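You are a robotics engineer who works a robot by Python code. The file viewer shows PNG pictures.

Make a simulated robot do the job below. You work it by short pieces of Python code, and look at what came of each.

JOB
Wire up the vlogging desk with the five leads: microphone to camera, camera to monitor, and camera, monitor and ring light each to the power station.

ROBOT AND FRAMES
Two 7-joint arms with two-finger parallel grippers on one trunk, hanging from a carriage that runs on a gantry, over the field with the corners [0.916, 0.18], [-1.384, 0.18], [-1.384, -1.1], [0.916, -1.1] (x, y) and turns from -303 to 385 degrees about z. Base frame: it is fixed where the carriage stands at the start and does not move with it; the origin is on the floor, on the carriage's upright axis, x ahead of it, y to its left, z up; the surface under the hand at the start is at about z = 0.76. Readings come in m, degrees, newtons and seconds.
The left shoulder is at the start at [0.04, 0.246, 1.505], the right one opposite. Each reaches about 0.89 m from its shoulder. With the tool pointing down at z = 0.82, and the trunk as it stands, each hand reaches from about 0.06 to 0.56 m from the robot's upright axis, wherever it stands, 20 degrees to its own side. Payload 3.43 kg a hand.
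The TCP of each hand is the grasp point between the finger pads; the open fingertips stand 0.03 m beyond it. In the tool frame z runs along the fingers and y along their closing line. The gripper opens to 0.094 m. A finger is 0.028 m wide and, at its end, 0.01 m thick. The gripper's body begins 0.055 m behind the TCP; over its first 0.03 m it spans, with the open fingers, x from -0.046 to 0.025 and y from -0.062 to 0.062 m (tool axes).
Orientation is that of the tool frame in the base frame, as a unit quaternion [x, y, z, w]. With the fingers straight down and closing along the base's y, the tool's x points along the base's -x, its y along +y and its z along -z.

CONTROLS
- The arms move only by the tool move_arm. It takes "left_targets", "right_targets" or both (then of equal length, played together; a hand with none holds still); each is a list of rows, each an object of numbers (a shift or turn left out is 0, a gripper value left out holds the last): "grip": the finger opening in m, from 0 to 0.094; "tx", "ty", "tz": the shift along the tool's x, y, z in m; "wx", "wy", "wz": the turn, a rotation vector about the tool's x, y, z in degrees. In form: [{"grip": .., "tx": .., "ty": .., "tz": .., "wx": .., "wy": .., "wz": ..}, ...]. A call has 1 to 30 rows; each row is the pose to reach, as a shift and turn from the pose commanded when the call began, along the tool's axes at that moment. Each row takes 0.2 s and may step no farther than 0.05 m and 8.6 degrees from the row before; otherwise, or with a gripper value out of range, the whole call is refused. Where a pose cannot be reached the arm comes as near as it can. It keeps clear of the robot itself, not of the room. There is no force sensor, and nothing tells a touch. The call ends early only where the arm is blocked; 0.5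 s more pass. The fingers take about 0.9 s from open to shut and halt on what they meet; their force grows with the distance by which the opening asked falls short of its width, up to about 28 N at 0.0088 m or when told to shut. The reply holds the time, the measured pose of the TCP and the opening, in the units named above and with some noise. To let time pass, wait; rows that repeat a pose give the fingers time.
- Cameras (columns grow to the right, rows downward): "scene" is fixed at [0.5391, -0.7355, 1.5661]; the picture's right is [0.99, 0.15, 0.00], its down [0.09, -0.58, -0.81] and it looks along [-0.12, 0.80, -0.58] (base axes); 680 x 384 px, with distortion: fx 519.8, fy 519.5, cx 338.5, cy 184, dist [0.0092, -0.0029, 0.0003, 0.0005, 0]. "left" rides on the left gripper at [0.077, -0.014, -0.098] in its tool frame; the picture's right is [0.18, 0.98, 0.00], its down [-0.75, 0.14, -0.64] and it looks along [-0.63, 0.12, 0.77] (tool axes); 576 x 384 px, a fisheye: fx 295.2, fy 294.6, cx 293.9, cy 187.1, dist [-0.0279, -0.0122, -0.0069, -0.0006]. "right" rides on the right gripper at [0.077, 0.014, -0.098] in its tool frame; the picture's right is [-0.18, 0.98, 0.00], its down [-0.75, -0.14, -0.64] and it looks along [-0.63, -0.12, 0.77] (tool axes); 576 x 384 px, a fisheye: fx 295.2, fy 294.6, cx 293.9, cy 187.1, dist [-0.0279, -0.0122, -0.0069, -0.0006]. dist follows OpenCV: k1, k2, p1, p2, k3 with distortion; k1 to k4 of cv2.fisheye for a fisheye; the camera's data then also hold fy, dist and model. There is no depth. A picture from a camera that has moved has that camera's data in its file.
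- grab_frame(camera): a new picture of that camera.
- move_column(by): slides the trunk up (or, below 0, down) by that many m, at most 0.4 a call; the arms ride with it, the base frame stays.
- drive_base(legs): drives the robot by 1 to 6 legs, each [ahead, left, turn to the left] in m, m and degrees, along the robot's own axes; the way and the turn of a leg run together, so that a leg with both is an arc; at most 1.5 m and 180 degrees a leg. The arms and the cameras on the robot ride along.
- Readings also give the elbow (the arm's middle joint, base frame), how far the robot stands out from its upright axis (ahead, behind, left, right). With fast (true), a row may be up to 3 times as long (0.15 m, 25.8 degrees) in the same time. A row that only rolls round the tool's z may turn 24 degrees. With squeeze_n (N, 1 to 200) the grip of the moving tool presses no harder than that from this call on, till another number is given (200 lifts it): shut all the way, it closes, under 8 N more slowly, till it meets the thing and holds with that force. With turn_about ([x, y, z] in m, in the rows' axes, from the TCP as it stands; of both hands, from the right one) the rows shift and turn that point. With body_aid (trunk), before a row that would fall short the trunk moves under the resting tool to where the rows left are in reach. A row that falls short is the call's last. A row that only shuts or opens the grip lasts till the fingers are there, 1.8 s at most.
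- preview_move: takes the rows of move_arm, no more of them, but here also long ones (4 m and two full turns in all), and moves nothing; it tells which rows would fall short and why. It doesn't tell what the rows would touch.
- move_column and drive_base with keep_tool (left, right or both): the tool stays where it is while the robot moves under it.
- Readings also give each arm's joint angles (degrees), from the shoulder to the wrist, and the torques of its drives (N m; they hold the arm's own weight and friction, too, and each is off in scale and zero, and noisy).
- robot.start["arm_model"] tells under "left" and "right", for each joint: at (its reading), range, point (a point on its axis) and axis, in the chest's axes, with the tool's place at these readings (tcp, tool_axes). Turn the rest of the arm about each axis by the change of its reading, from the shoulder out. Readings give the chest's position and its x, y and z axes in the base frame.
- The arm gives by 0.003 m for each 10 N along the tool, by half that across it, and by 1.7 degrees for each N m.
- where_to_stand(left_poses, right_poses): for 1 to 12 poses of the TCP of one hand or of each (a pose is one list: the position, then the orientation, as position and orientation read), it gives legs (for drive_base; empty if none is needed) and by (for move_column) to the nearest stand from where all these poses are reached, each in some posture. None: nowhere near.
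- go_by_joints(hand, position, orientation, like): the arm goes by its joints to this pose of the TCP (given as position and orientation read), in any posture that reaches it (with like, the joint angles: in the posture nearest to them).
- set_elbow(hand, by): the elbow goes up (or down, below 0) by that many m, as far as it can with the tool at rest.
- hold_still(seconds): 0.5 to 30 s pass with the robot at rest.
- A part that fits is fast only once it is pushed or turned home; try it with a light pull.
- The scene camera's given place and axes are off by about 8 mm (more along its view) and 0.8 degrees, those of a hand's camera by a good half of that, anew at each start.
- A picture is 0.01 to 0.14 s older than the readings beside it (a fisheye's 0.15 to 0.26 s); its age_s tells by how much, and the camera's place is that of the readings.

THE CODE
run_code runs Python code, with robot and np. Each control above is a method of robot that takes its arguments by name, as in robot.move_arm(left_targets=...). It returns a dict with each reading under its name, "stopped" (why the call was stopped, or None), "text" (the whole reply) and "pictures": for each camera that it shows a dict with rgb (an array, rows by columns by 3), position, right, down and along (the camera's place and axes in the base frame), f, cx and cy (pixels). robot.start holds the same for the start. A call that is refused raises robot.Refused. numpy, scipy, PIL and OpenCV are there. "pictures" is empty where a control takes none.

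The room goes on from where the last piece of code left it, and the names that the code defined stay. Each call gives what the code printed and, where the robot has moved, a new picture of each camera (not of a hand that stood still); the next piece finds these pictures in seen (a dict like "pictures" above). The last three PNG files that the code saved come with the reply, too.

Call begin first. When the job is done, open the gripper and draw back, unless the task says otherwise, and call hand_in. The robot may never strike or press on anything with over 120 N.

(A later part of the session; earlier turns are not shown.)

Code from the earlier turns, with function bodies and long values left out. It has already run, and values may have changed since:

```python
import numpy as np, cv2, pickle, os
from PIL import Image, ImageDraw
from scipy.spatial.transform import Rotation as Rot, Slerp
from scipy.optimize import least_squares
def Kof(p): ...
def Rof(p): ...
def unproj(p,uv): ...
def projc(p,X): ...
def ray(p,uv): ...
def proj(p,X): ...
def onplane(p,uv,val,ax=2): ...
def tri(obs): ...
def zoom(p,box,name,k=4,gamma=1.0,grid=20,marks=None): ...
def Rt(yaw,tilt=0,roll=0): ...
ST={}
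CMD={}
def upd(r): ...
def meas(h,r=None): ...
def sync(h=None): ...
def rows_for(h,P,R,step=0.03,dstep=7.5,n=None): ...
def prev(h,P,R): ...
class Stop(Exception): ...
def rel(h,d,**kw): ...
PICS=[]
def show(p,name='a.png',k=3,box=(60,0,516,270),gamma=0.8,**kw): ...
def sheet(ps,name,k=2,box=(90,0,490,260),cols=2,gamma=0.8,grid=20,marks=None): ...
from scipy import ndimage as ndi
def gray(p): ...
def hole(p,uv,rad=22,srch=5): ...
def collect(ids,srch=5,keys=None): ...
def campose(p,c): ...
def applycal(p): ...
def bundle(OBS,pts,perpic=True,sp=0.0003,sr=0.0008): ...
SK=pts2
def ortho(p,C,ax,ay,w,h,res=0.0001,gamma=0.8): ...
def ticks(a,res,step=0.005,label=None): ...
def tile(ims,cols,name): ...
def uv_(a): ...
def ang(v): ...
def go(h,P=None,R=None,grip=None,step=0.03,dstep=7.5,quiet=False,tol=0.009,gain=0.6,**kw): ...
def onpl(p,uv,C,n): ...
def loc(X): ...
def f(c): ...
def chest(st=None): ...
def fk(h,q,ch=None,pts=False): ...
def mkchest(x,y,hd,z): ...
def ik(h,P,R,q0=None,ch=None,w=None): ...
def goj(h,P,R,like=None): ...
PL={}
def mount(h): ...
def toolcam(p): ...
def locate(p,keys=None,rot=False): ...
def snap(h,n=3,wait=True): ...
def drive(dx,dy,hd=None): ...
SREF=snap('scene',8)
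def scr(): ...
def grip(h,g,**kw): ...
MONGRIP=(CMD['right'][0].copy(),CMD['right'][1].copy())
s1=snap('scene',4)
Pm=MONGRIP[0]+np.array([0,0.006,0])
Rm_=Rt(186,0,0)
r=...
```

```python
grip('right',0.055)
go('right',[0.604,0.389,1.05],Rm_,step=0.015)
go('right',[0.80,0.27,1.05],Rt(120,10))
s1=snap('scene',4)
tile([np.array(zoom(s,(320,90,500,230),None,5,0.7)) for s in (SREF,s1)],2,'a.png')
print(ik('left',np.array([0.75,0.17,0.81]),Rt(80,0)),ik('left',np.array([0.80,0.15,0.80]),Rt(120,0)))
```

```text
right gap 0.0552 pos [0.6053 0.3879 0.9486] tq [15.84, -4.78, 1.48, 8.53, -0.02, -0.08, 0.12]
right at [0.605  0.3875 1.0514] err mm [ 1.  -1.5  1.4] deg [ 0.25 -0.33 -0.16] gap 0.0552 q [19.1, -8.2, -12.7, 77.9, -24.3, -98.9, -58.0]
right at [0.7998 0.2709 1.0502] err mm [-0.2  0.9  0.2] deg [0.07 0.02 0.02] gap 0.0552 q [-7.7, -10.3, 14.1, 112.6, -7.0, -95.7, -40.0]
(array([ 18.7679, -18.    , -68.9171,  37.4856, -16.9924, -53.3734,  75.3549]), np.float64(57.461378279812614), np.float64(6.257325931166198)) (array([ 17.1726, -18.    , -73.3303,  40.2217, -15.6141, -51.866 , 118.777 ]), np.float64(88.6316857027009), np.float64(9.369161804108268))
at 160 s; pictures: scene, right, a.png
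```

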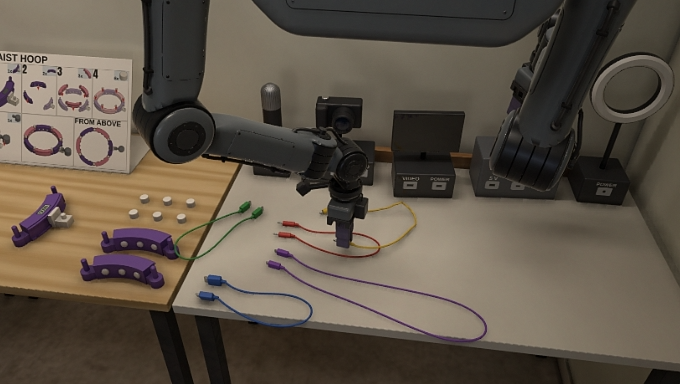

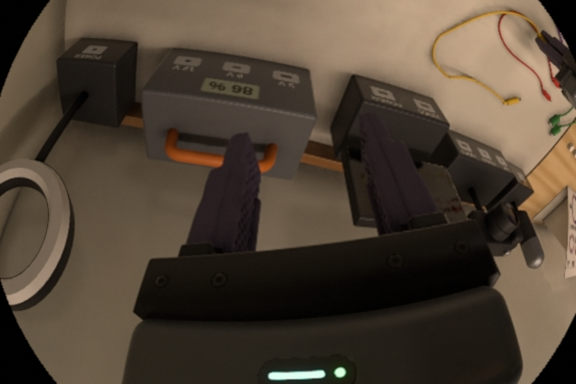

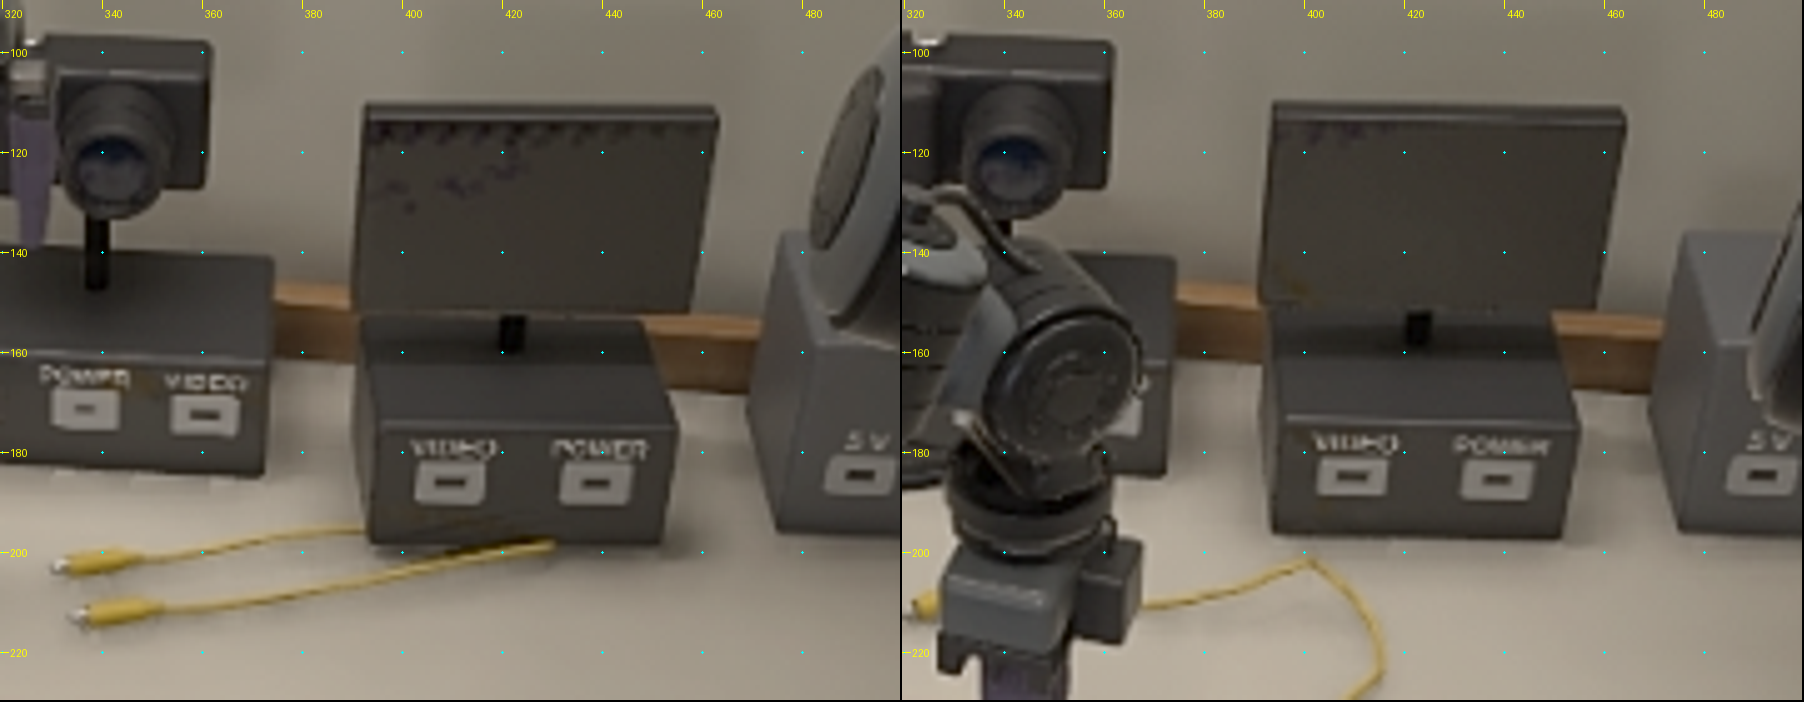

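```python
pr=snap('right',6)
zoom(s1,(540,0,680,384),'a.png',4,0.5)
zoom(PICS[22],(0,0,200,384),'b.png',4,0.6)
zoom(PICS[4],(0,40,300,330),'c.png',3,0.6)
```

```text
at 160 s; pictures: scene, a.png, b.png, c.png
```

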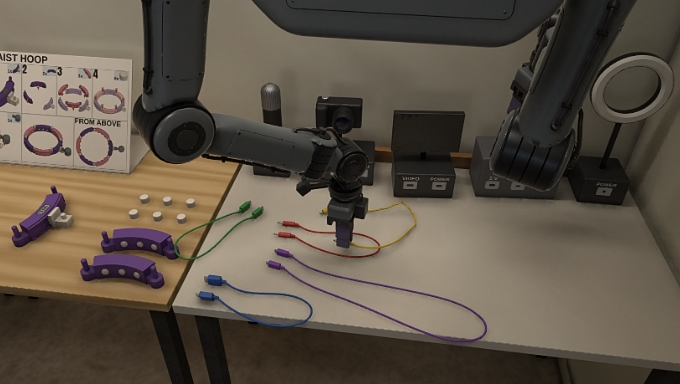

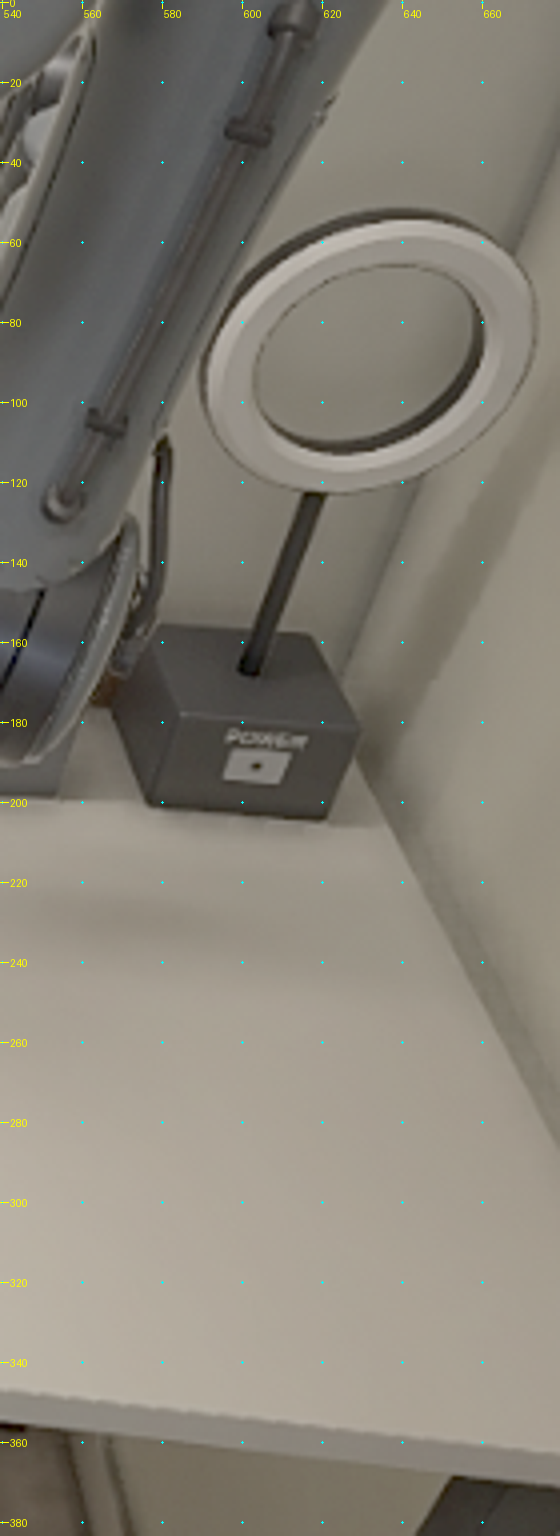

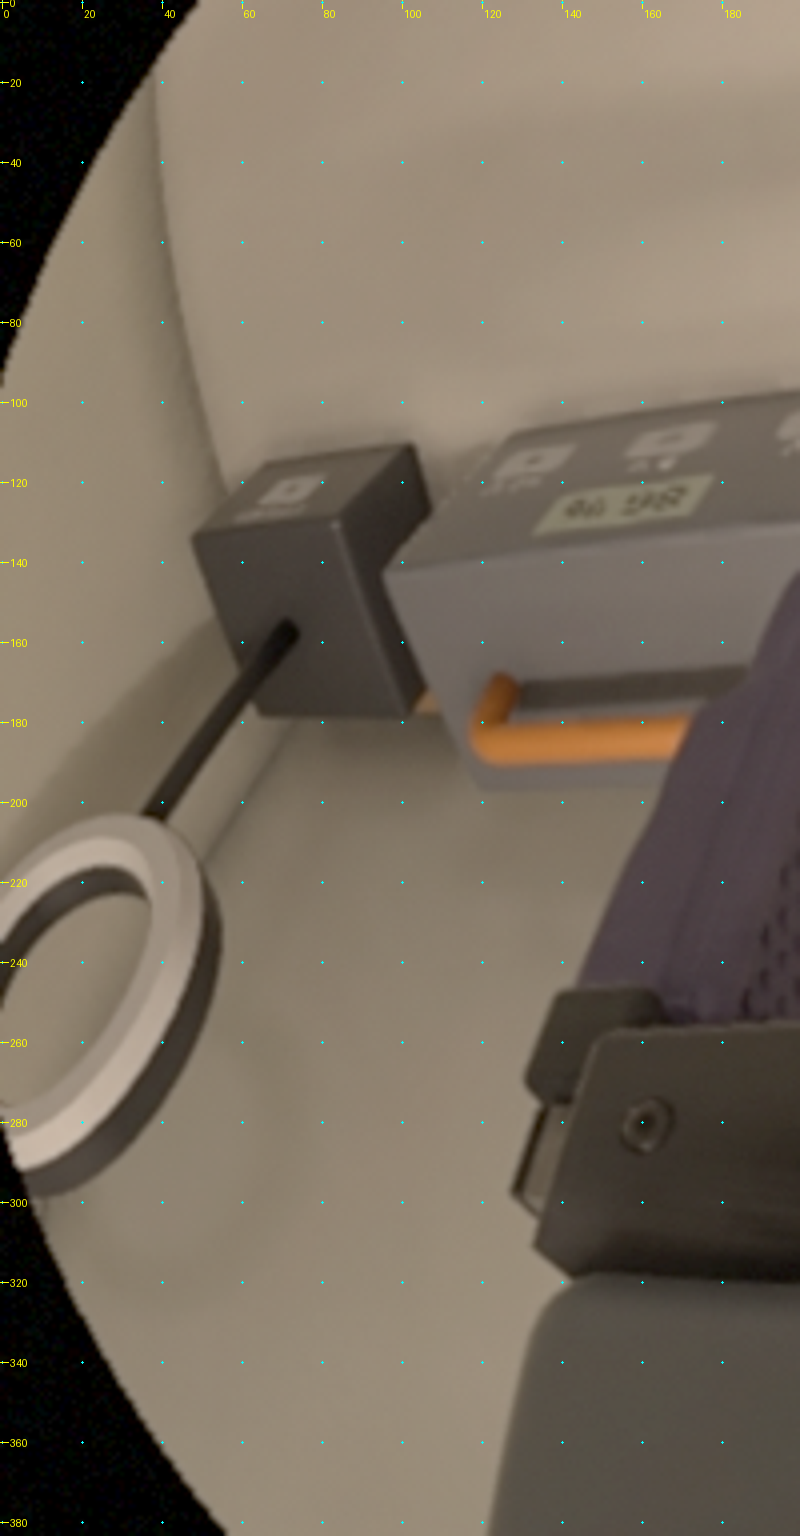

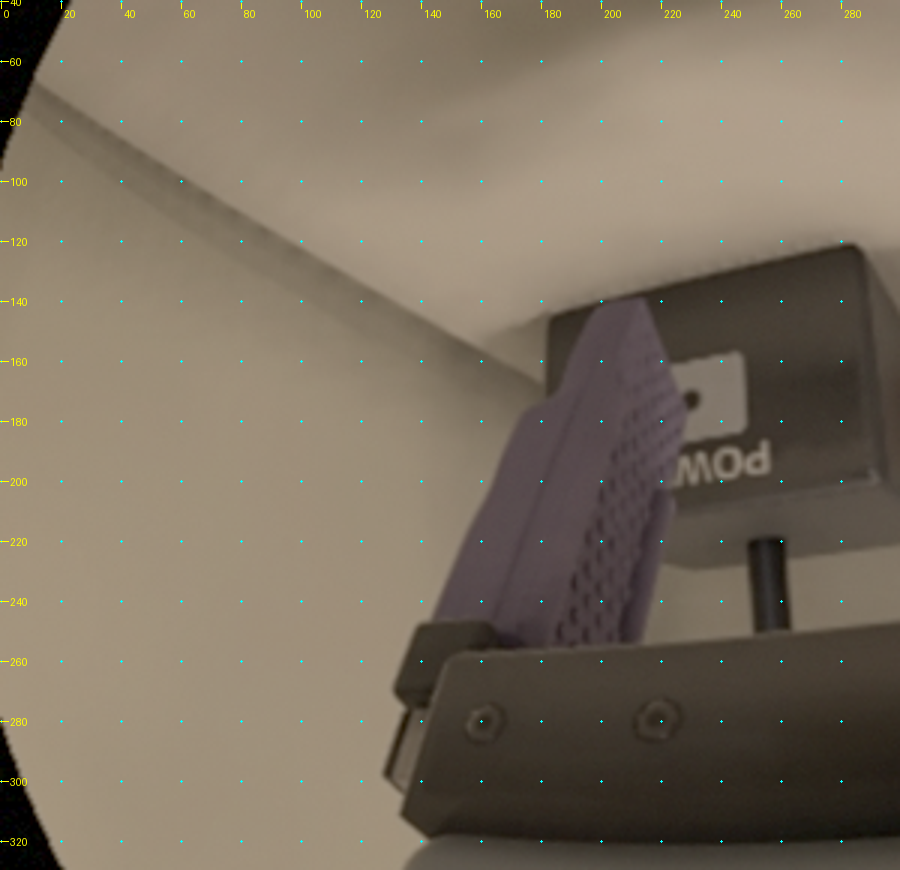

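```python
print('skirting',onplane(s1,[(558,358),(566,383)],0.0),onplane(s1,[(564,358),(573,383)],0.08))
print('desk edge',onplane(s1,[(637,205),(679,286)],0.762),onplane(PICS[4],[(12,68),(160,157)],0.762))
for y in(0.5,0.53,0.56): print(y,onplane(s1,[(644,123),(627,166),(669,58)],y,1)[:,0],onplane(PICS[22],[(72,182),(52,214)],y,1)[:,0])
print(onplane(s1,[(560,351),(679,363)],0.762))
```

```text
skirting [[ 1.1631  0.4722 -0.    ]
 [ 1.1696  0.3746  0.    ]] [[1.151  0.4132 0.08  ]
 [1.1594 0.3208 0.08  ]]
desk edge [[1.1463 0.3737 0.762 ]
 [1.1441 0.0995 0.762 ]] [[1.1433 0.1768 0.762 ]
 [1.144  0.379  0.762 ]]
0.5 [1.1481 1.1492 1.1451] [1.1096 1.1066]
0.53 [1.1629 1.164  1.1598] [1.151  1.1477]
0.56 [1.1776 1.1788 1.1745] [1.1924 1.1888]
[[ 0.8654 -0.1015  0.762 ]
 [ 1.0715 -0.0974  0.762 ]]
at 160 s; pictures: none, as the robot has not moved
```

```python
go('right',[0.76,0.22,1.05],Rt(90,15))
go('left',[0.50,0.09,0.85],Rt(50,0),step=0.015,dstep=6)
go('left',[0.60,0.13,0.85],Rt(120,0),step=0.015,dstep=6)
print(ST['stands out'])
drive(0.24,0.0)
```

```text
right at [0.7579 0.2196 1.0477] err mm [-2.1 -0.4 -2.3] deg [-0.05  0.02 -0.16] gap 0.0552 q [-22.3, 3.9, -6.5, 122.6, 9.0, -85.1, -2.0]
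left at [0.501  0.0895 0.8506] err mm [ 1.  -0.5  0.6] deg [ 0.   0.  -0.2] gap 0.0104 q [-14.5, 4.1, -44.9, 83.9, 21.3, -69.4, -14.8]
left at [0.5996 0.1305 0.8483] err mm [-0.4  0.5 -1.7] deg [-0.16 -0.04 -0.  ] gap 0.0104 q [-2.3, -7.6, -50.8, 65.5, 18.2, -68.9, 64.6]
[0.377, 0.123, 0.31, 0.319]
base [0.7623, -0.1275, 89.1] None L [0.8382 0.1294 0.8497] R [0.9982 0.2194 1.0489] [0.377, 0.123, 0.311, 0.318]
at 171 s; pictures: scene, right, left
```

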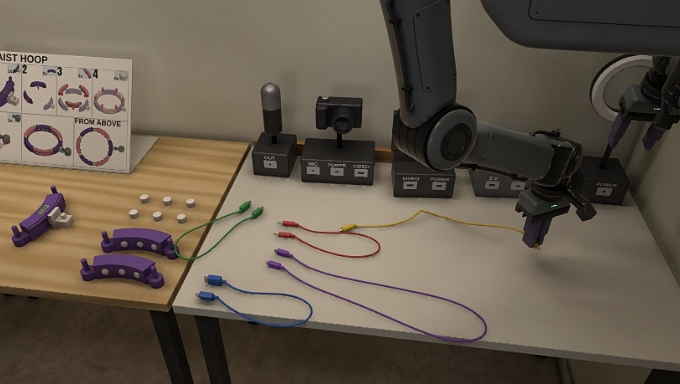

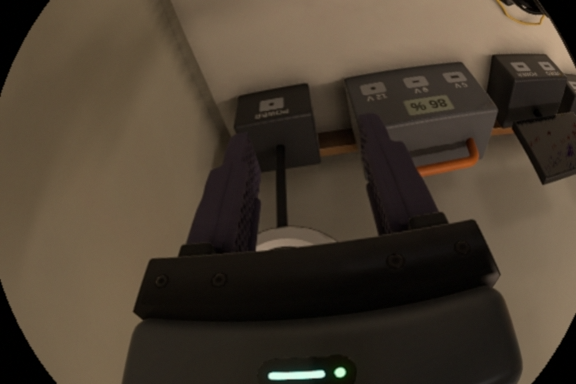

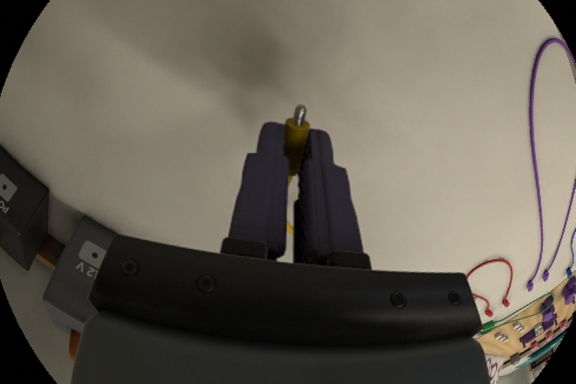

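```python
go('left',[0.85,0.11,0.82],Rt(170,0),step=0.015)
go('left',[0.85,0.11,0.7955],Rt(170,0),step=0.006)
grip('left',0.03)
go('left',[0.84,0.11,0.90],Rt(160,0))
go('left',[0.55,0.12,0.93],Rt(90,10))
lib3=r'''
TZ=0.762
DIM={'red':[0.028,0.011,0.011,0.014],'yellow':[0.028,0.012,0.012,0.009],'blue':[0.028,0.021,0.012,0.009],'green':[0.028,0.016,0.009,0.010],'purple':[0.027,0.013,0.008,0.0065]}
TIPW={'red':(0.0035,0.0035),'yellow':(0.0055,0.0055),'blue':(0.014,0.0045),'green':(0.012,0.0045),'purple':(0.0084,0.0026)}
COL={'red':[150,35,30],'yellow':[175,135,25],'blue':[45,75,135],'green':[45,105,45],'purple':[100,50,125]}
_a=np.linspace(0,2*np.pi,20,endpoint=False)
def bodypts(c,dim=None):
    L,W,T=(DIM[c] if dim is None else dim)[:3]
    if c in('red','yellow'): return np.array([[s*L/2,W/2*np.cos(a),W/2*np.sin(a)] for s in(-1,1) for a in _a])
    r=0.0012; D=np.array([[1,0,0],[0,1,0],[0,0,1],[.707,.707,0],[.707,0,.707],[0,.707,.707],[.577,.577,.577]])
    return np.array([(np.array([L/2-r,W/2-r,T/2-r])+r*d)*[i,j,k] for i in(-1,1) for j in(-1,1) for k in(-1,1) for d in D])
def reliefpts(c,dim=None):
    L=(DIM[c] if dim is None else dim)[0]
    return np.array([[x,r*np.cos(a),r*np.sin(a)] for x,r in((-L/2,0.0035),(-L/2-0.010,0.0026)) for a in _a])
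def tippts(c):
    L,_,_,l=DIM[c]; w,t=TIPW[c]
    if c in('red','yellow'): return np.array([[x,r*np.cos(a),r*np.sin(a)] for x,r in((L/2,w/2),(L/2+l-0.0015,w/2),(L/2+l,w/2-0.001)) for a in _a])
    return np.array([[x,j*(w/2-d),k*(t/2-d)] for x,d in((L/2,0),(L/2+l-0.0015,0),(L/2+l,0.0008)) for j in(-1,1) for k in(-1,1)])
def hull2(uv):
    return uv[cv2.convexHull(uv.astype(np.float32),returnPoints=False).ravel()]
def sdf(H,U):
    E=np.roll(H,-1,0)-H; n=np.linalg.norm(E,axis=1); ok=n>1e-4; N=np.c_[E[ok,1],-E[ok,0]]/n[ok,None]; d=(N*H[ok]).sum(1)
    if (N@H.mean(0)-d).max()>0: N=-N;d=-d
    return (U@N.T-d).max(1)
def alpha(p,c,box):
    x0,y0,x1,y1=box; a=p['rgb'][y0:y1,x0:x1].astype(float)
    bg={'left':[170,165,150],'right':[175,153,130],'scene':[150,140,125]}[p['cam']]; bg=np.array(bg,float); bg/=np.linalg.norm(bg)
    col=np.array(COL[c],float)*(np.array([1.04,.96,.9]) if p['cam']=='right' else 1); v=col-(col@bg)*bg; v/=np.linalg.norm(v)
    s=a@v; ref=np.percentile(s,99)*0.62
    return np.clip((s-0.12*ref)/(0.88*ref),0,1)
def Rplug(yaw,roll=0,pitch=0): return Rot.from_euler('ZYX',[yaw,-pitch,roll],degrees=True).as_matrix()
def fitplug(ps,c,P,yaw,roll=0,pitch=0,free=('x','y','yaw'),dimfree=False,excl=None,sig=(4,2,0.7)):
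    names=['x','y','z','yaw','roll','pitch','L','W','T']; x=np.r_[np.array(P)*1000,yaw,roll,pitch,np.array(DIM[c][:3])*1000]
    fr=[names.index(n) for n in list(free)+(['L','W','T'] if dimfree else [])]
    def hulls(p,x):
        R=Rplug(*x[3:6]); return [hull2(proj(p,q@R.T+x[:3]/1000)) for q in(bodypts(c,x[6:]/1000),reliefpts(c,x[6:]/1000))]
    for sg in sig:
        D=[]
        for p in ps:
            H=hulls(p,x); A=np.vstack(H); m=int(4*sg+5); hh,ww=p['rgb'].shape[:2]
            box=(max(0,int(A[:,0].min())-m),max(0,int(A[:,1].min())-m),min(ww,int(A[:,0].max())+m),min(hh,int(A[:,1].max())+m))
            al=alpha(p,c,box)
            if sg>1: al=ndi.gaussian_filter(al,sg)
            yy,xx=np.mgrid[box[1]:box[3],box[0]:box[2]]; U=np.c_[xx.ravel(),yy.ravel()].astype(float)
            k=sdf(H[0],U)<m-1
            if excl is not None: k&=~excl(p,U)
            D.append((p,U[k],al.ravel()[k]))
        def f(v):
            y=x.copy(); y[fr]=v; out=[]
            for p,U,al in D:
                H=hulls(p,y); d=np.minimum(sdf(H[0],U),sdf(H[1],U)); out.append(1/(1+np.exp(np.clip(1.7*d/sg,-30,30)))-al)
            return np.r_[np.concatenate(out),0.003*(v-x[fr])]
        s=least_squares(f,x[fr],diff_step=None,loss='soft_l1',f_scale=0.3,max_nfev=25,jac=lambda v:np.array([(f(v+0.05*e)-f(v-0.05*e))/0.1 for e in np.eye(len(v))]).T); x[fr]=s.x
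    return dict(c=c,P=x[:3]/1000,yaw=x[3],roll=x[4],pitch=x[5],dim=x[6:]/1000,rms=float(np.sqrt((s.fun**2).mean())))
def overlay(p,c,P,R,half=45,k=5,gamma=0.75,extra=None,center=None):
    u=proj(p,P if center is None else center)[0]; box=(int(u[0])-half,int(u[1])-half,int(u[0])+half,int(u[1])+half)
    im=zoom(p,box,None,k,gamma,10 if half<40 else 20,extra); d=ImageDraw.Draw(im)
    if c:
      for q in(bodypts(c),tippts(c)):
        H=(hull2(proj(p,q@R.T+P))-box[:2]+.5)*k; d.line([tuple(v) for v in H]+[tuple(H[0])],fill=(255,255,255))
    d.text((2,2*half*k-12),'#%s %s'%(p.get('id'),p['cam']),fill=(0,255,0))
    return np.array(im)
def ovf(p,F,**kw): return overlay(p,F['c'],F['P'],Rplug(F['yaw'],F['roll'],F['pitch']),**kw)
def pf(F): print(F['c'],F['P'],'yaw %.1f roll %.1f pitch %.1f'%(F['yaw'],F['roll'],F['pitch']),'dim',(F['dim']*1000).round(1),'rms %.3f'%F['rms'])
'''
open('lib3.py','w').write(lib3); exec(lib3)
INIT={'g1':('green',[0.177,0.219],63,90),'g2':('green',[0.2135,0.202],63,90),'b1':('blue',[0.183,-0.024],180,90),'b2':('blue',[0.181,-0.070],180,90),'p1':('purple',[0.3065,0.0755],169,90),'p2':('purple',[0.2965,0.037],169,90),'r1':('red',[0.297,0.175],180,0),'r2':('red',[0.296,0.1355],180,0)}
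FP={};ims=[]
import time;t=time.time()
for n,(c,xy,yw,rl) in INIT.items():
    F=fitplug([PL[c]],c,xy+[TZ+DIM[c][1]/2],yw,rl); FP[n]=F; pf(F); ims.append(ovf(PL[c],F,half=50,k=4))
tile(ims,4,'a.png'); print(time.time()-t)
```

```text
left at [0.8485 0.1095 0.8185] err mm [-1.5 -0.5 -1.5] deg [0.47 0.07 0.13] gap 0.0104 q [-0.4, -8.6, -54.4, 57.6, 12.7, -63.6, 124.1]
left at [0.8503 0.1113 0.7955] err mm [0.3 1.3 0. ] deg [-0.11  0.01  0.13] gap 0.0104 q [5.7, -8.4, -59.3, 49.2, -1.2, -59.3, 141.4]
left gap 0.0295 pos [0.8505 0.1113 0.7955] tq [6.05, -9.83, 0.37, 7.01, -0.03, -0.03, 0.01]
left at [0.8378 0.1106 0.8993] err mm [-2.2  0.6 -0.7] deg [ 0.    0.   -0.39] gap 0.0295 q [0.2, 1.4, -57.8, 80.5, -5.9, -79.3, 133.9]
left at [0.5516 0.1201 0.9313] err mm [1.6 0.1 1.3] deg [-0.18 -0.07 -0.09] gap 0.0295 q [0.4, 49.3, -56.4, 111.0, -32.4, -59.0, 97.2]
green [0.1769 0.2173 0.77  ] yaw 64.7 roll 90.0 pitch 0.0 dim [28. 16.  9.] rms 0.125
green [0.2125 0.1996 0.77  ] yaw 63.9 roll 90.0 pitch 0.0 dim [28. 16.  9.] rms 0.143
blue [ 0.1843 -0.0273  0.7725] yaw 178.3 roll 90.0 pitch 0.0 dim [28. 21. 12.] rms 0.189
blue [ 0.1828 -0.0729  0.7725] yaw 183.4 roll 90.0 pitch 0.0 dim [28. 21. 12.] rms 0.316
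purple [0.3063 0.0757 0.7685] yaw 165.9 roll 90.0 pitch 0.0 dim [27. 13.  8.] rms 0.131
purple [0.2966 0.0362 0.7685] yaw 166.3 roll 90.0 pitch 0.0 dim [27. 13.  8.] rms 0.201
red [0.2972 0.1755 0.7675] yaw 178.9 roll 0.0 pitch 0.0 dim [28. 11. 11.] rms 0.099
red [0.2963 0.1357 0.7675] yaw 179.2 roll 0.0 pitch 0.0 dim [28. 11. 11.] rms 0.111
6.018728017807007
at 181 s; pictures: scene, left, a.png
```

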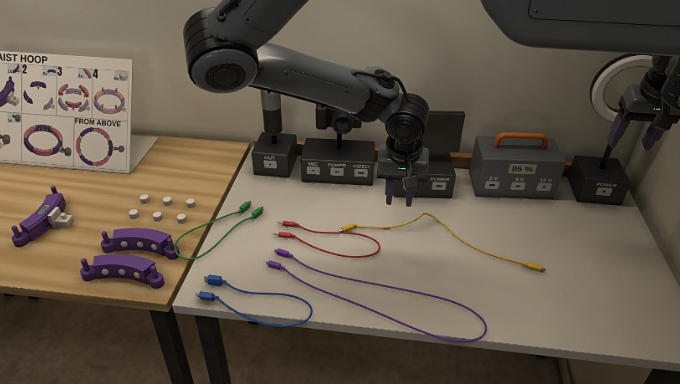

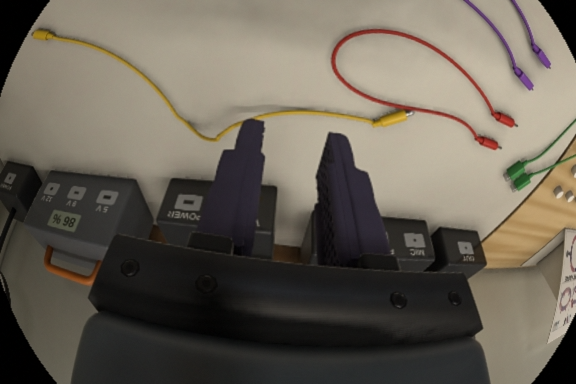

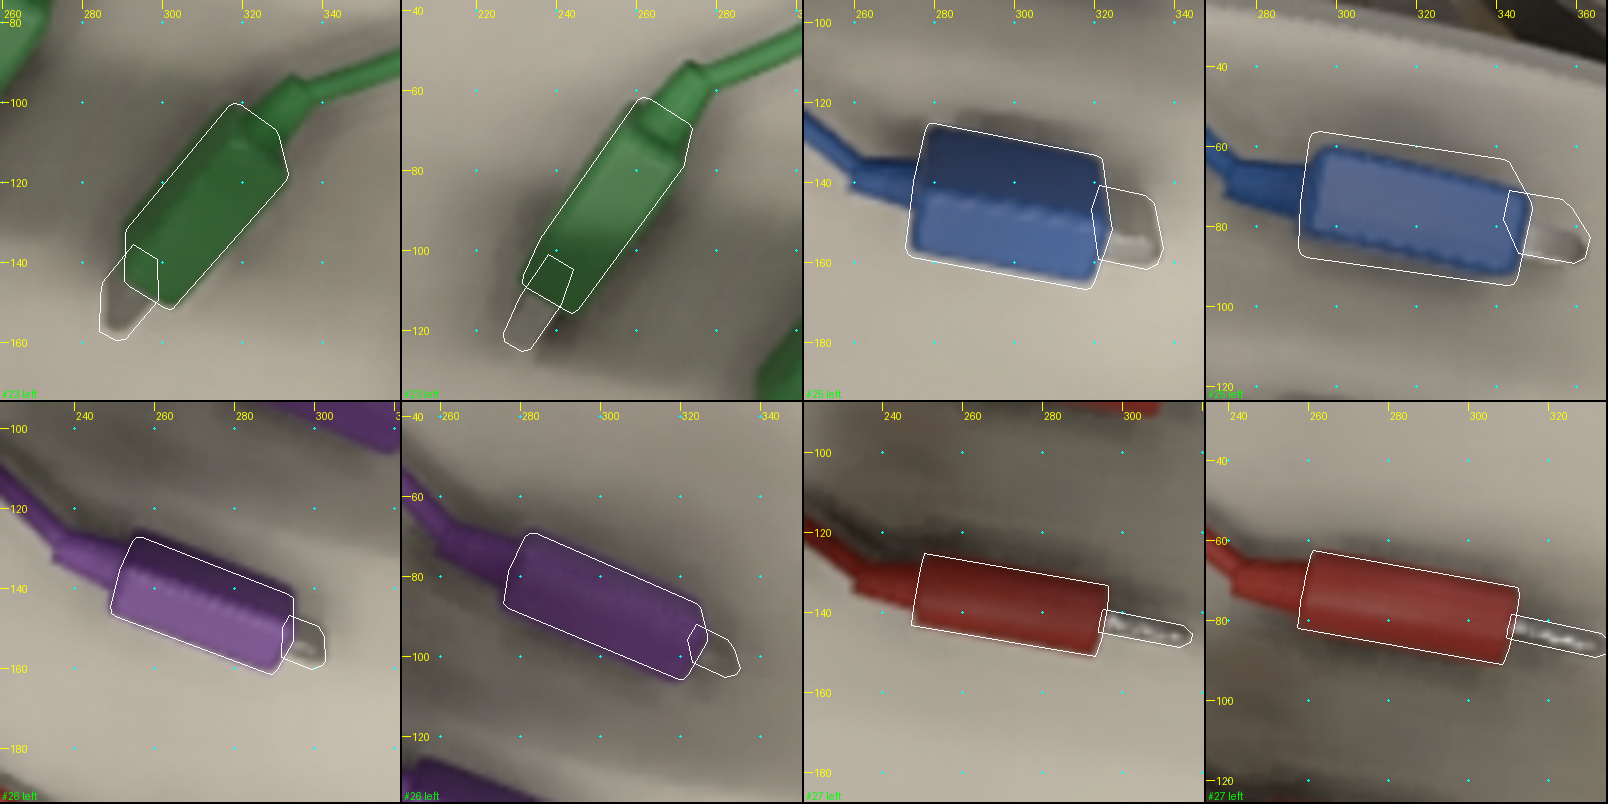

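```python
def findplug(p,c,near,rad=0.04,z=None):
    z=TZ+0.006 if z is None else z; res=0.0005
    a=ortho(p,[near[0],near[1],z],[1,0,0],[0,1,0],2*rad+0.04,2*rad+0.04,res,1.0); n=a.shape[0]
    al=alpha(dict(rgb=a,cam=p['cam']),c,(0,0,n,n))>0.5
    m=cv2.morphologyEx(al.astype(np.uint8),cv2.MORPH_OPEN,cv2.getStructuringElement(cv2.MORPH_ELLIPSE,(16,16)))
    lab,k=ndi.label(m); best=None
    for i in range(1,k+1):
        yy,xx=np.nonzero(lab==i)
        if not 500<len(xx)<4500: continue
        Q=np.c_[xx,yy]; C=Q.mean(0); d=np.linalg.norm(C-n/2)
        if best is None or d<best[0]: best=(d,C,Q)
    d,C,Q=best; w,v=np.linalg.eigh(np.cov(Q.T)); u=v[:,1]
    def sc(s): 
        pts=np.array([C+s*u*t+np.array([-u[1],u[0]])*o for t in np.arange(36,50) for o in range(-8,9)]).round().astype(int).clip(0,n-1); return al[pts[:,1],pts[:,0]].mean()
    if sc(1)>sc(-1): u=-u
    return np.array(near[:2])+(C-n/2+.5)*res,ang(u)%360
def gpose(xy,yaw,tilt,ac=None,clear=0.001):
    R=Rt(yaw,tilt); ac=-0.0135 if ac is None else ac
    Pc=np.r_[np.array(xy[:2])+ac*uv_(yaw)[:2],TZ+clear]
    return Pc-0.014*R[:,0]-0.03*R[:,2],R
def fine(h,P,R,n=2,tol=0.0012,**kw):
    for i in range(n):
        go(h,P,R,quiet=True,**kw)
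        if np.linalg.norm(meas(h)[0]-P)<tol: break
    print(h,'fine',meas(h)[0],((meas(h)[0]-P)*1000).round(1),ST[h+'_joint angles'])
def fitat(h,c,near,roll=0,rad=0.02,n=4):
    p=snap(h,n); hz=TZ+(DIM[c][1] if abs(roll)>45 else DIM[c][2])/2
    xy,yw=findplug(p,c,near,rad,hz); F=fitplug([p],c,list(xy)+[hz],yw,roll); pf(F); return p,F
goj('left',[0.50,0.14,0.95],Rt(90,10))
go('right',[0.95,0.16,0.95],Rt(60,5))
go('right',[0.85,0.11,0.835],Rt(-10,0),grip=0.05)
p,F=fitat('right','yellow',[0.85,0.11]); tile([ovf(p,F)],1,'a.png')
```

```text
left goj at [0.5004 0.14   0.9503] err [0.4 0.  0.3] q [-33.4, -2.4, 6.1, 114.2, -7.2, -70.5, 1.4] wanted [-33.  -2.   6. 114.  -7. -71.   2.]
right at [0.9439 0.1585 0.9505] err mm [-6.1 -1.5  0.5] deg [ 0.4  -0.19 -0.04] gap 0.0552 q [-20.8, 10.7, -25.7, 108.2, 28.7, -80.8, 28.4]
right at [0.8529 0.1112 0.8354] err mm [2.9 1.2 0.4] deg [ 0.   0.  -0.1] gap 0.0498 q [-20.1, -5.5, -24.6, 82.7, 29.6, -63.1, 94.2]
yellow [0.8521 0.1119 0.768 ] yaw 344.9 roll 0.0 pitch 0.0 dim [28. 12. 12.] rms 0.088
at 189 s; pictures: scene, right, left, a.png
```

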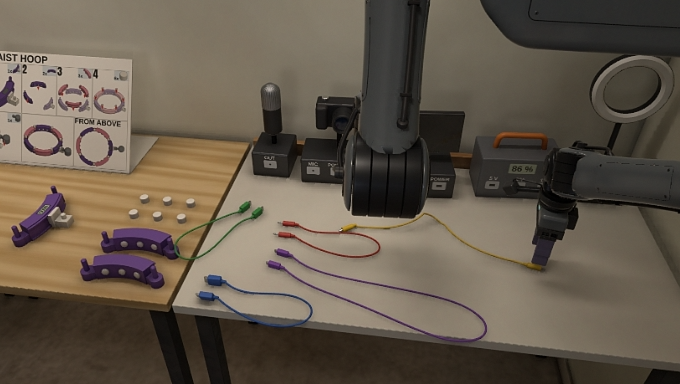

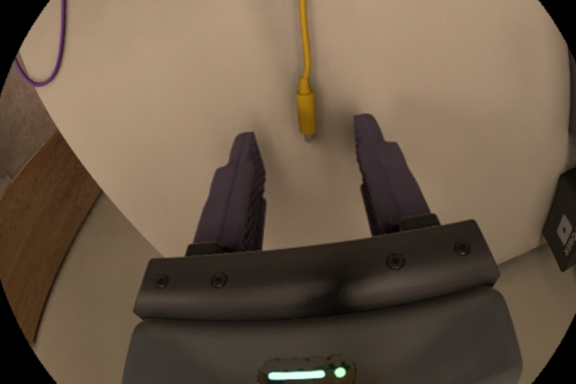

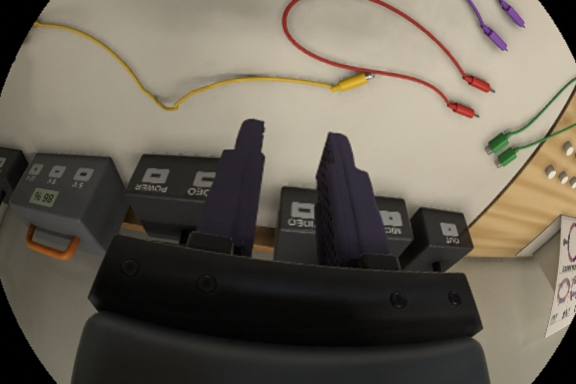

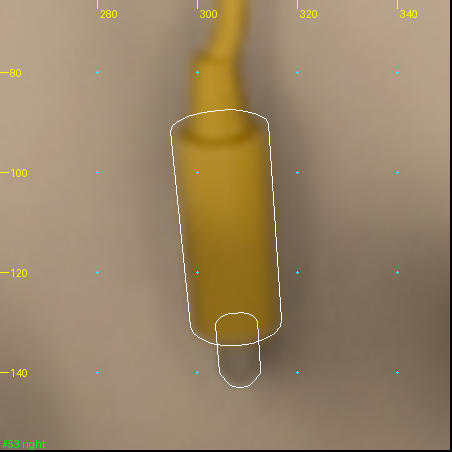

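```python
print(ST['right_elbow'],ST['stands out'])
def wallok():
    x,y,a=ST['robot x, y, heading']; m=x+ST['stands out'][3]
    print('  right side at %.3f'%m,'elbow',ST['right_elbow']); 
    if m>1.135: raise Stop('wall')
P,R=gpose(F['P'],F['yaw'],0,-0.012,0.002)
go('right',P+[0,0,0.015],R,grip=0.035); fine('right',P,R,step=0.006); grip('right',0); wallok()
go('right',P+[0,0,0.03],R,step=0.01)
for x,y,yw in[(0.92,0.08,0),(0.98,0.06,20),(1.03,0.06,50)]:
    go('right',[x,y,0.82],Rt(yw,0),step=0.012); wallok()
```

```text
[0.9644, -0.1797, 1.199] [0.298, 0.188, 0.315, 0.309]
right at [0.8547 0.1111 0.8083] err mm [ 0.7 -0.2 -0.7] deg [0.02 0.11 0.01] gap 0.0347 q [-18.7, -8.7, -19.6, 76.2, 27.0, -58.1, 97.1]
right fine [0.8521 0.1118 0.7928] [-1.9  0.5 -1.2] [-17.1, -9.7, -18.1, 71.9, 25.4, -55.5, 97.8]
right gap 0.0108 pos [0.8521 0.1117 0.7927] tq [2.17, -4.9, -1.9, 6.8, 0.02, -0.04, 0.1]
  right side at 1.074 elbow [0.9409, -0.1614, 1.2008]
right at [0.8539 0.1136 0.8254] err mm [-0.1  2.3  1.4] deg [0.02 0.11 0.01] gap 0.0108 q [-19.5, -7.4, -21.9, 79.9, 28.9, -60.9, 97.2]
right at [0.9205 0.0788 0.8201] err mm [ 0.5 -1.2  0.1] deg [-0.11  0.   -0.23] gap 0.0108 q [-26.3, -1.3, -15.4, 86.6, 16.0, -60.5, 88.7]
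  right side at 1.067 elbow [0.989, -0.2133, 1.2106]
right at [0.9799 0.0592 0.8203] err mm [-0.1 -0.8  0.3] deg [ 0.13 -0.09  0.04] gap 0.0108 q [-30.0, 5.9, -10.4, 90.4, 0.4, -59.9, 80.8]
  right side at 1.097 elbow [1.0379, -0.2325, 1.2179]
right at [1.0298 0.0609 0.8187] err mm [-0.2  0.9 -1.3] deg [-0.21 -0.1   0.05] gap 0.0108 q [-28.8, 14.7, -8.7, 89.7, -15.9, -57.9, 67.7]
  right side at 1.154 elbow [1.0928, -0.2191, 1.2232]
Traceback (most recent call last):
  File "code37", line 11, in <module>
    go('right',[x,y,0.82],Rt(yw,0),step=0.012); wallok()
                                                ~~~~~~^^
  File "code37", line 6, in wallok
    if m>1.135: raise Stop('wall')
                ^^^^^^^^^^^^^^^^^^
Stop: wall
at 199 s; pictures: scene, right
```

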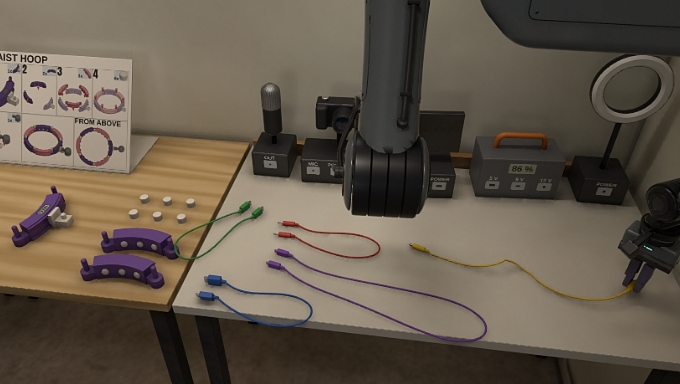

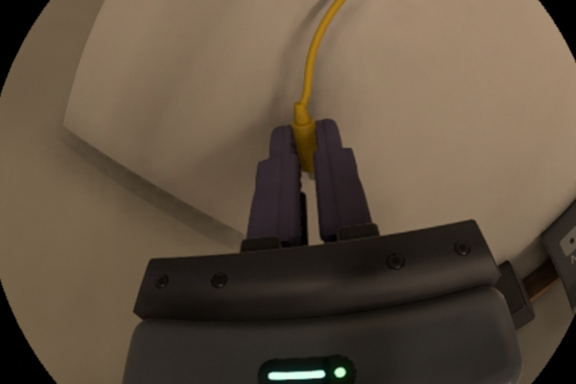

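```python
r=upd(robot.drive_base(legs=[[-0.06,0.12,0]],keep_tool='right')); sync(); print(r['text']); wallok()
```

```text
time: 205.1
left_position: [0.3774, 0.0834, 0.95]
left_orientation: [-0.703, 0.706, 0.063, 0.062]
left_finger_gap: 0.0295
left_joint angles: [-33.4, -2.0, 5.7, 114.2, -6.8, -70.5, 1.6]
left_joint torques: [0.05, 0.42, 0.39, 8.76, 0.1, 0.1, -0.02]
left_elbow: [0.3967, -0.2979, 1.2245]
right_position: [1.0283, 0.0609, 0.8189]
right_orientation: [-0.422, 0.907, -0.002, 0.001]
right_finger_gap: 0.0108
right_joint angles: [-19.0, 17.1, 8.1, 77.9, -34.5, -55.8, 66.6]
right_joint torques: [2.64, 7.22, 3.75, 6.87, -0.05, -0.1, 0.12]
right_elbow: [0.9913, -0.2247, 1.21]
trunk travel left (down, up): [-0.759, 0.022]
robot x, y, heading: [0.639, -0.18, 89.3]
stands out: [0.304, 0.187, 0.315, 0.471]
chest position: [0.6397, -0.1837, 1.5258]
chest axes: [[0.0146, 0.9999, 0.0001], [-0.9999, 0.0146, -0.0001], [-0.0001, -0.0001, 1.0]]
  right side at 1.110 elbow [0.9913, -0.2247, 1.21]
at 205 s; pictures: scene, left
```

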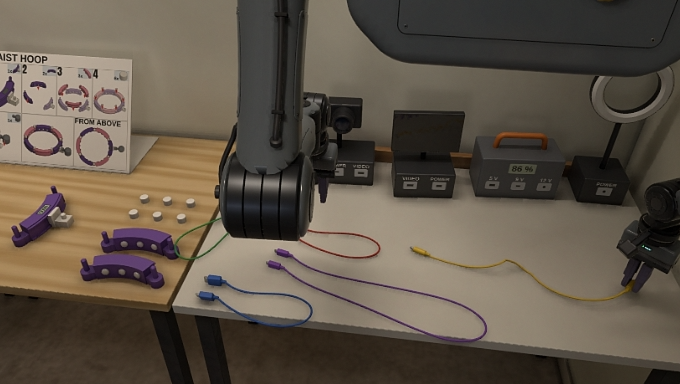

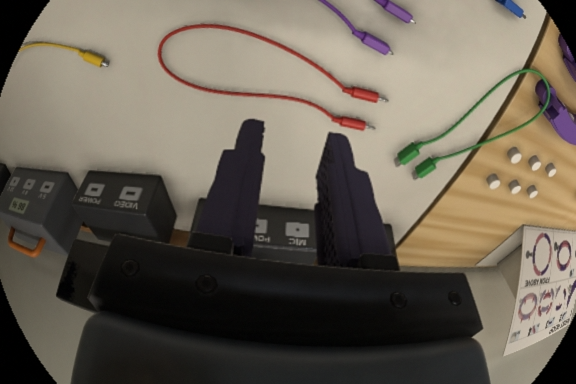

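```python
go('right',[1.03,0.09,0.815],Rt(70,0),step=0.012); wallok()
go('right',[1.03,0.09,0.7955],Rt(70,0),step=0.006); grip('right',0.035)
go('right',[1.0,0.09,0.88],Rt(75,0)); wallok()
s1=snap('scene',3); y2=onplane(s1,(420,249),0.768)[0]; print(y2)
go('right',[0.8,0.12,0.88],Rt(110,0),grip=0.05)
go('right',[y2[0],y2[1],0.835],Rt(150,0))
p,F=fitat('right','yellow',y2[:2]); tile([ovf(p,F)],1,'a.png')
```

```text
right at [1.0303 0.0895 0.816 ] err mm [ 0.3 -0.5  1. ] deg [-0.32  0.06 -0.04] gap 0.0108 q [-13.1, 22.3, 1.1, 72.6, -38.4, -52.7, 55.5]
  right side at 1.125 elbow [1.0152, -0.191, 1.2131]
right at [1.0293 0.0903 0.796 ] err mm [-0.7  0.3  0.5] deg [ 0.23 -0.12 -0.11] gap 0.0108 q [-11.4, 22.3, -1.7, 67.8, -34.0, -49.4, 52.9]
right gap 0.0348 pos [1.0305 0.0896 0.796 ] tq [4.18, 8.3, 4.17, 6.16, 0.04, -0.04, 0.11]
right at [0.9999 0.0917 0.8811] err mm [-0.1  1.7  1.1] deg [ 0.16 -0.02 -0.02] gap 0.0348 q [-17.8, 19.4, 7.2, 89.3, -51.8, -63.4, 61.8]
  right side at 1.110 elbow [1.0013, -0.2176, 1.2117]
[0.6088 0.1281 0.768 ]
right at [0.7989 0.1196 0.8783] err mm [-1.1 -0.4 -1.7] deg [-0.23 -0.12 -0.05] gap 0.0497 q [-5.5, 17.1, -27.0, 87.7, -40.7, -70.5, 47.5]
right at [0.6101 0.1273 0.8359] err mm [ 1.3 -0.8  0.9] deg [-0.05  0.25 -0.13] gap 0.0497 q [16.6, 1.0, -60.4, 57.8, -32.4, -61.2, 27.6]
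yellow [0.6058 0.0962 0.768 ] yaw 156.1 roll 0.0 pitch 0.0 dim [28. 12. 12.] rms 0.074
at 215 s; pictures: scene, right, a.png
```

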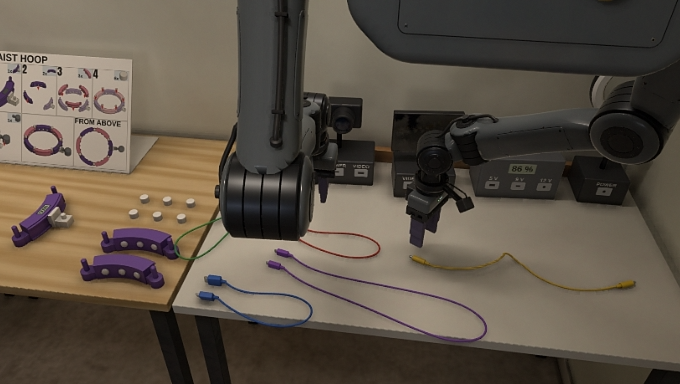

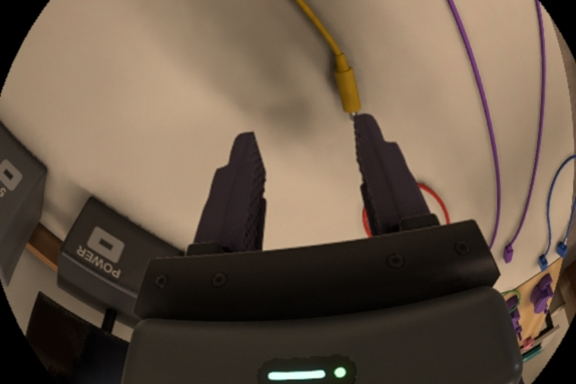

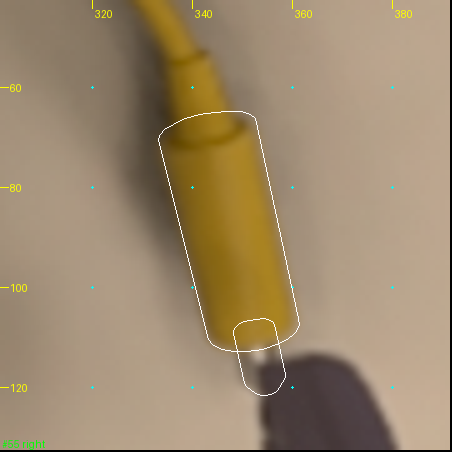

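```python
go('right',[F['P'][0],F['P'][1],0.835],Rt(F['yaw'],0))
p,F=fitat('right','yellow',F['P'][:2])
P,R=gpose(F['P'],F['yaw'],0,-0.012,0.002)
go('right',P+[0,0,0.015],R,grip=0.035); fine('right',P,R,step=0.006); grip('right',0)
go('right',P+[0,0,0.03],R,step=0.01)
for x,y,yw in[(0.70,0.18,110),(0.82,0.22,70),(0.96,0.22,30)]:
    go('right',[x,y,0.825],Rt(yw,0),step=0.012); wallok()
go('right',[0.96,0.22,0.7955],Rt(30,0),step=0.006); grip('right',0.035)
go('right',[0.94,0.20,0.9],Rt(50,0)); upd(robot.hold_still(seconds=2));
```

```text
right at [0.6053 0.0964 0.8332] err mm [-0.5  0.2 -1.8] deg [ 0.02  0.11 -0.15] gap 0.0497 q [15.1, 2.6, -64.7, 61.3, -32.4, -61.5, 26.1]
yellow [0.6049 0.0968 0.768 ] yaw 155.7 roll 0.0 pitch 0.0 dim [28. 12. 12.] rms 0.080
right at [0.6027 0.0978 0.8097] err mm [-0.3  0.2  0.7] deg [0.05 0.22 0.34] gap 0.0348 q [16.6, 0.0, -67.0, 53.5, -28.6, -56.6, 23.9]
right fine [0.6034 0.0979 0.7935] [ 0.4  0.3 -0.5] [17.2, -2.0, -68.3, 48.1, -26.1, -53.9, 22.6]
right gap 0.0107 pos [0.6033 0.0979 0.7935] tq [8.34, -6.71, 2.67, 6.66, 0.02, -0.06, 0.06]
right at [0.6048 0.0983 0.8253] err mm [1.8 0.7 1.3] deg [-0.18 -0.31 -0.14] gap 0.0107 q [15.5, 1.5, -65.1, 58.5, -30.7, -60.5, 25.2]
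right at [0.7017 0.1769 0.8239] err mm [ 1.7 -3.1 -1.1] deg [0.2  0.28 0.11] gap 0.0107 q [11.6, 5.4, -42.7, 59.4, -25.8, -61.7, 43.8]
  right side at 0.978 elbow [0.901, -0.0568, 1.1979]
right at [0.8177 0.2224 0.8236] err mm [-2.3  2.4 -1.4] deg [-0.12 -0.23  0.21] gap 0.0107 q [8.0, 6.6, -20.5, 59.6, -20.3, -63.5, 56.9]
  right side at 0.983 elbow [0.917, -0.0744, 1.1952]
right at [0.9598 0.2208 0.8264] err mm [-0.2  0.8  1.4] deg [0.08 0.14 0.27] gap 0.0107 q [4.1, 7.4, 4.0, 61.2, -17.1, -64.8, 70.0]
  right side at 1.014 elbow [0.9324, -0.0908, 1.1944]
right at [0.9601 0.2204 0.7953] err mm [ 0.1  0.4 -0.2] deg [ 0.08  0.14 -0.2 ] gap 0.0107 q [8.0, 7.7, 1.9, 50.4, -14.2, -58.0, 68.5]
right gap 0.0345 pos [0.9601 0.2202 0.795 ] tq [10.09, 4.02, 1.45, 7.42, 0.0, -0.05, 0.12]
right at [0.9401 0.199  0.9021] err mm [ 0.1 -1.   2.1] deg [ 0.2  -0.16 -0.1 ] gap 0.0345 q [-4.4, 5.7, 7.0, 83.4, -30.6, -77.9, 62.6]
at 236 s; pictures: scene, right
```

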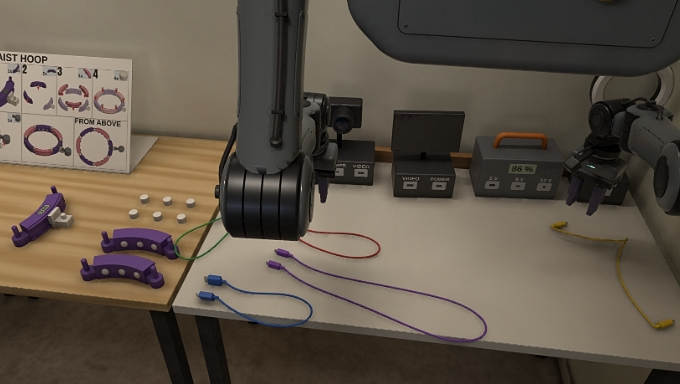

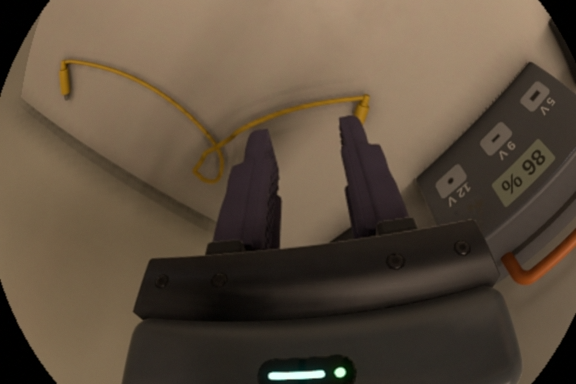

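```python
go('right',[0.88,0.14,0.95],Rt(100,10))
s1=snap('scene',3); print(onplane(s1,[(664,324),(559,226)],0.768))
drive(-0.40,-0.02,90)
r=upd(robot.move_column(by=-0.04)); sync()
P,R=gpose(FP['r1']['P'],179,25); print(P,ik('right',P,R))
Pi,Ri=gpose(SK['camM'][:2]-0.014*uv_(93.4)[:2],93.4,25,clear=0.036); print(Pi,ik('right',Pi,Ri))
print(ik('left',SK['camM']+[-0.11,-0.1,0.02],Rt(42,35)))
go('right',P+[0,0,0.045],R,grip=0.04)
p,F=fitat('right','red',FP['r1']['P'][:2]); tile([ovf(p,F)],1,'a.png')
```

```text
right at [0.8793 0.1406 0.9486] err mm [-0.7  0.6 -1.4] deg [-0.22 -0.08  0.02] gap 0.0345 q [-16.6, 18.2, -6.8, 104.8, -46.2, -69.2, 48.1]
[[ 1.0729 -0.0146  0.768 ]
 [ 0.9331  0.2544  0.768 ]]
base [0.2439, -0.1972, 89.5] None L [-0.022   0.0643  0.9494] R [0.4768 0.1252 0.9493] [0.365, 0.188, 0.315, 0.415]
[0.3106 0.1753 0.7961] (array([  0.4587, -12.1055,   8.3374,  62.4835, -27.7218, -61.7219, -73.0007]), np.float64(0.0007011067403463977), np.float64(0.00031030572947110947))
[0.3284 0.3228 0.8311] (array([ 12.1352,  -6.2633, -21.2641,  55.068 ,  12.3378, -44.0069,   7.5031]), np.float64(0.0005495853877529499), np.float64(0.00020858929923383155))
(array([  1.57  ,  -3.9747, -13.0173,  63.7423, -19.546 , -35.1112, -19.6491]), np.float64(0.00011807546669681853), np.float64(0.00015057680643590948))
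right at [0.3106 0.178  0.8399] err mm [-0.   2.7 -1.2] deg [-0.04  0.18  0.3 ] gap 0.0398 q [13.4, 16.8, -38.1, 68.8, -53.1, -35.7, -5.8]
red [0.2986 0.1747 0.7675] yaw 178.5 roll 0.0 pitch 0.0 dim [28. 11. 11.] rms 0.086
at 249 s; pictures: scene, right, left, a.png
```

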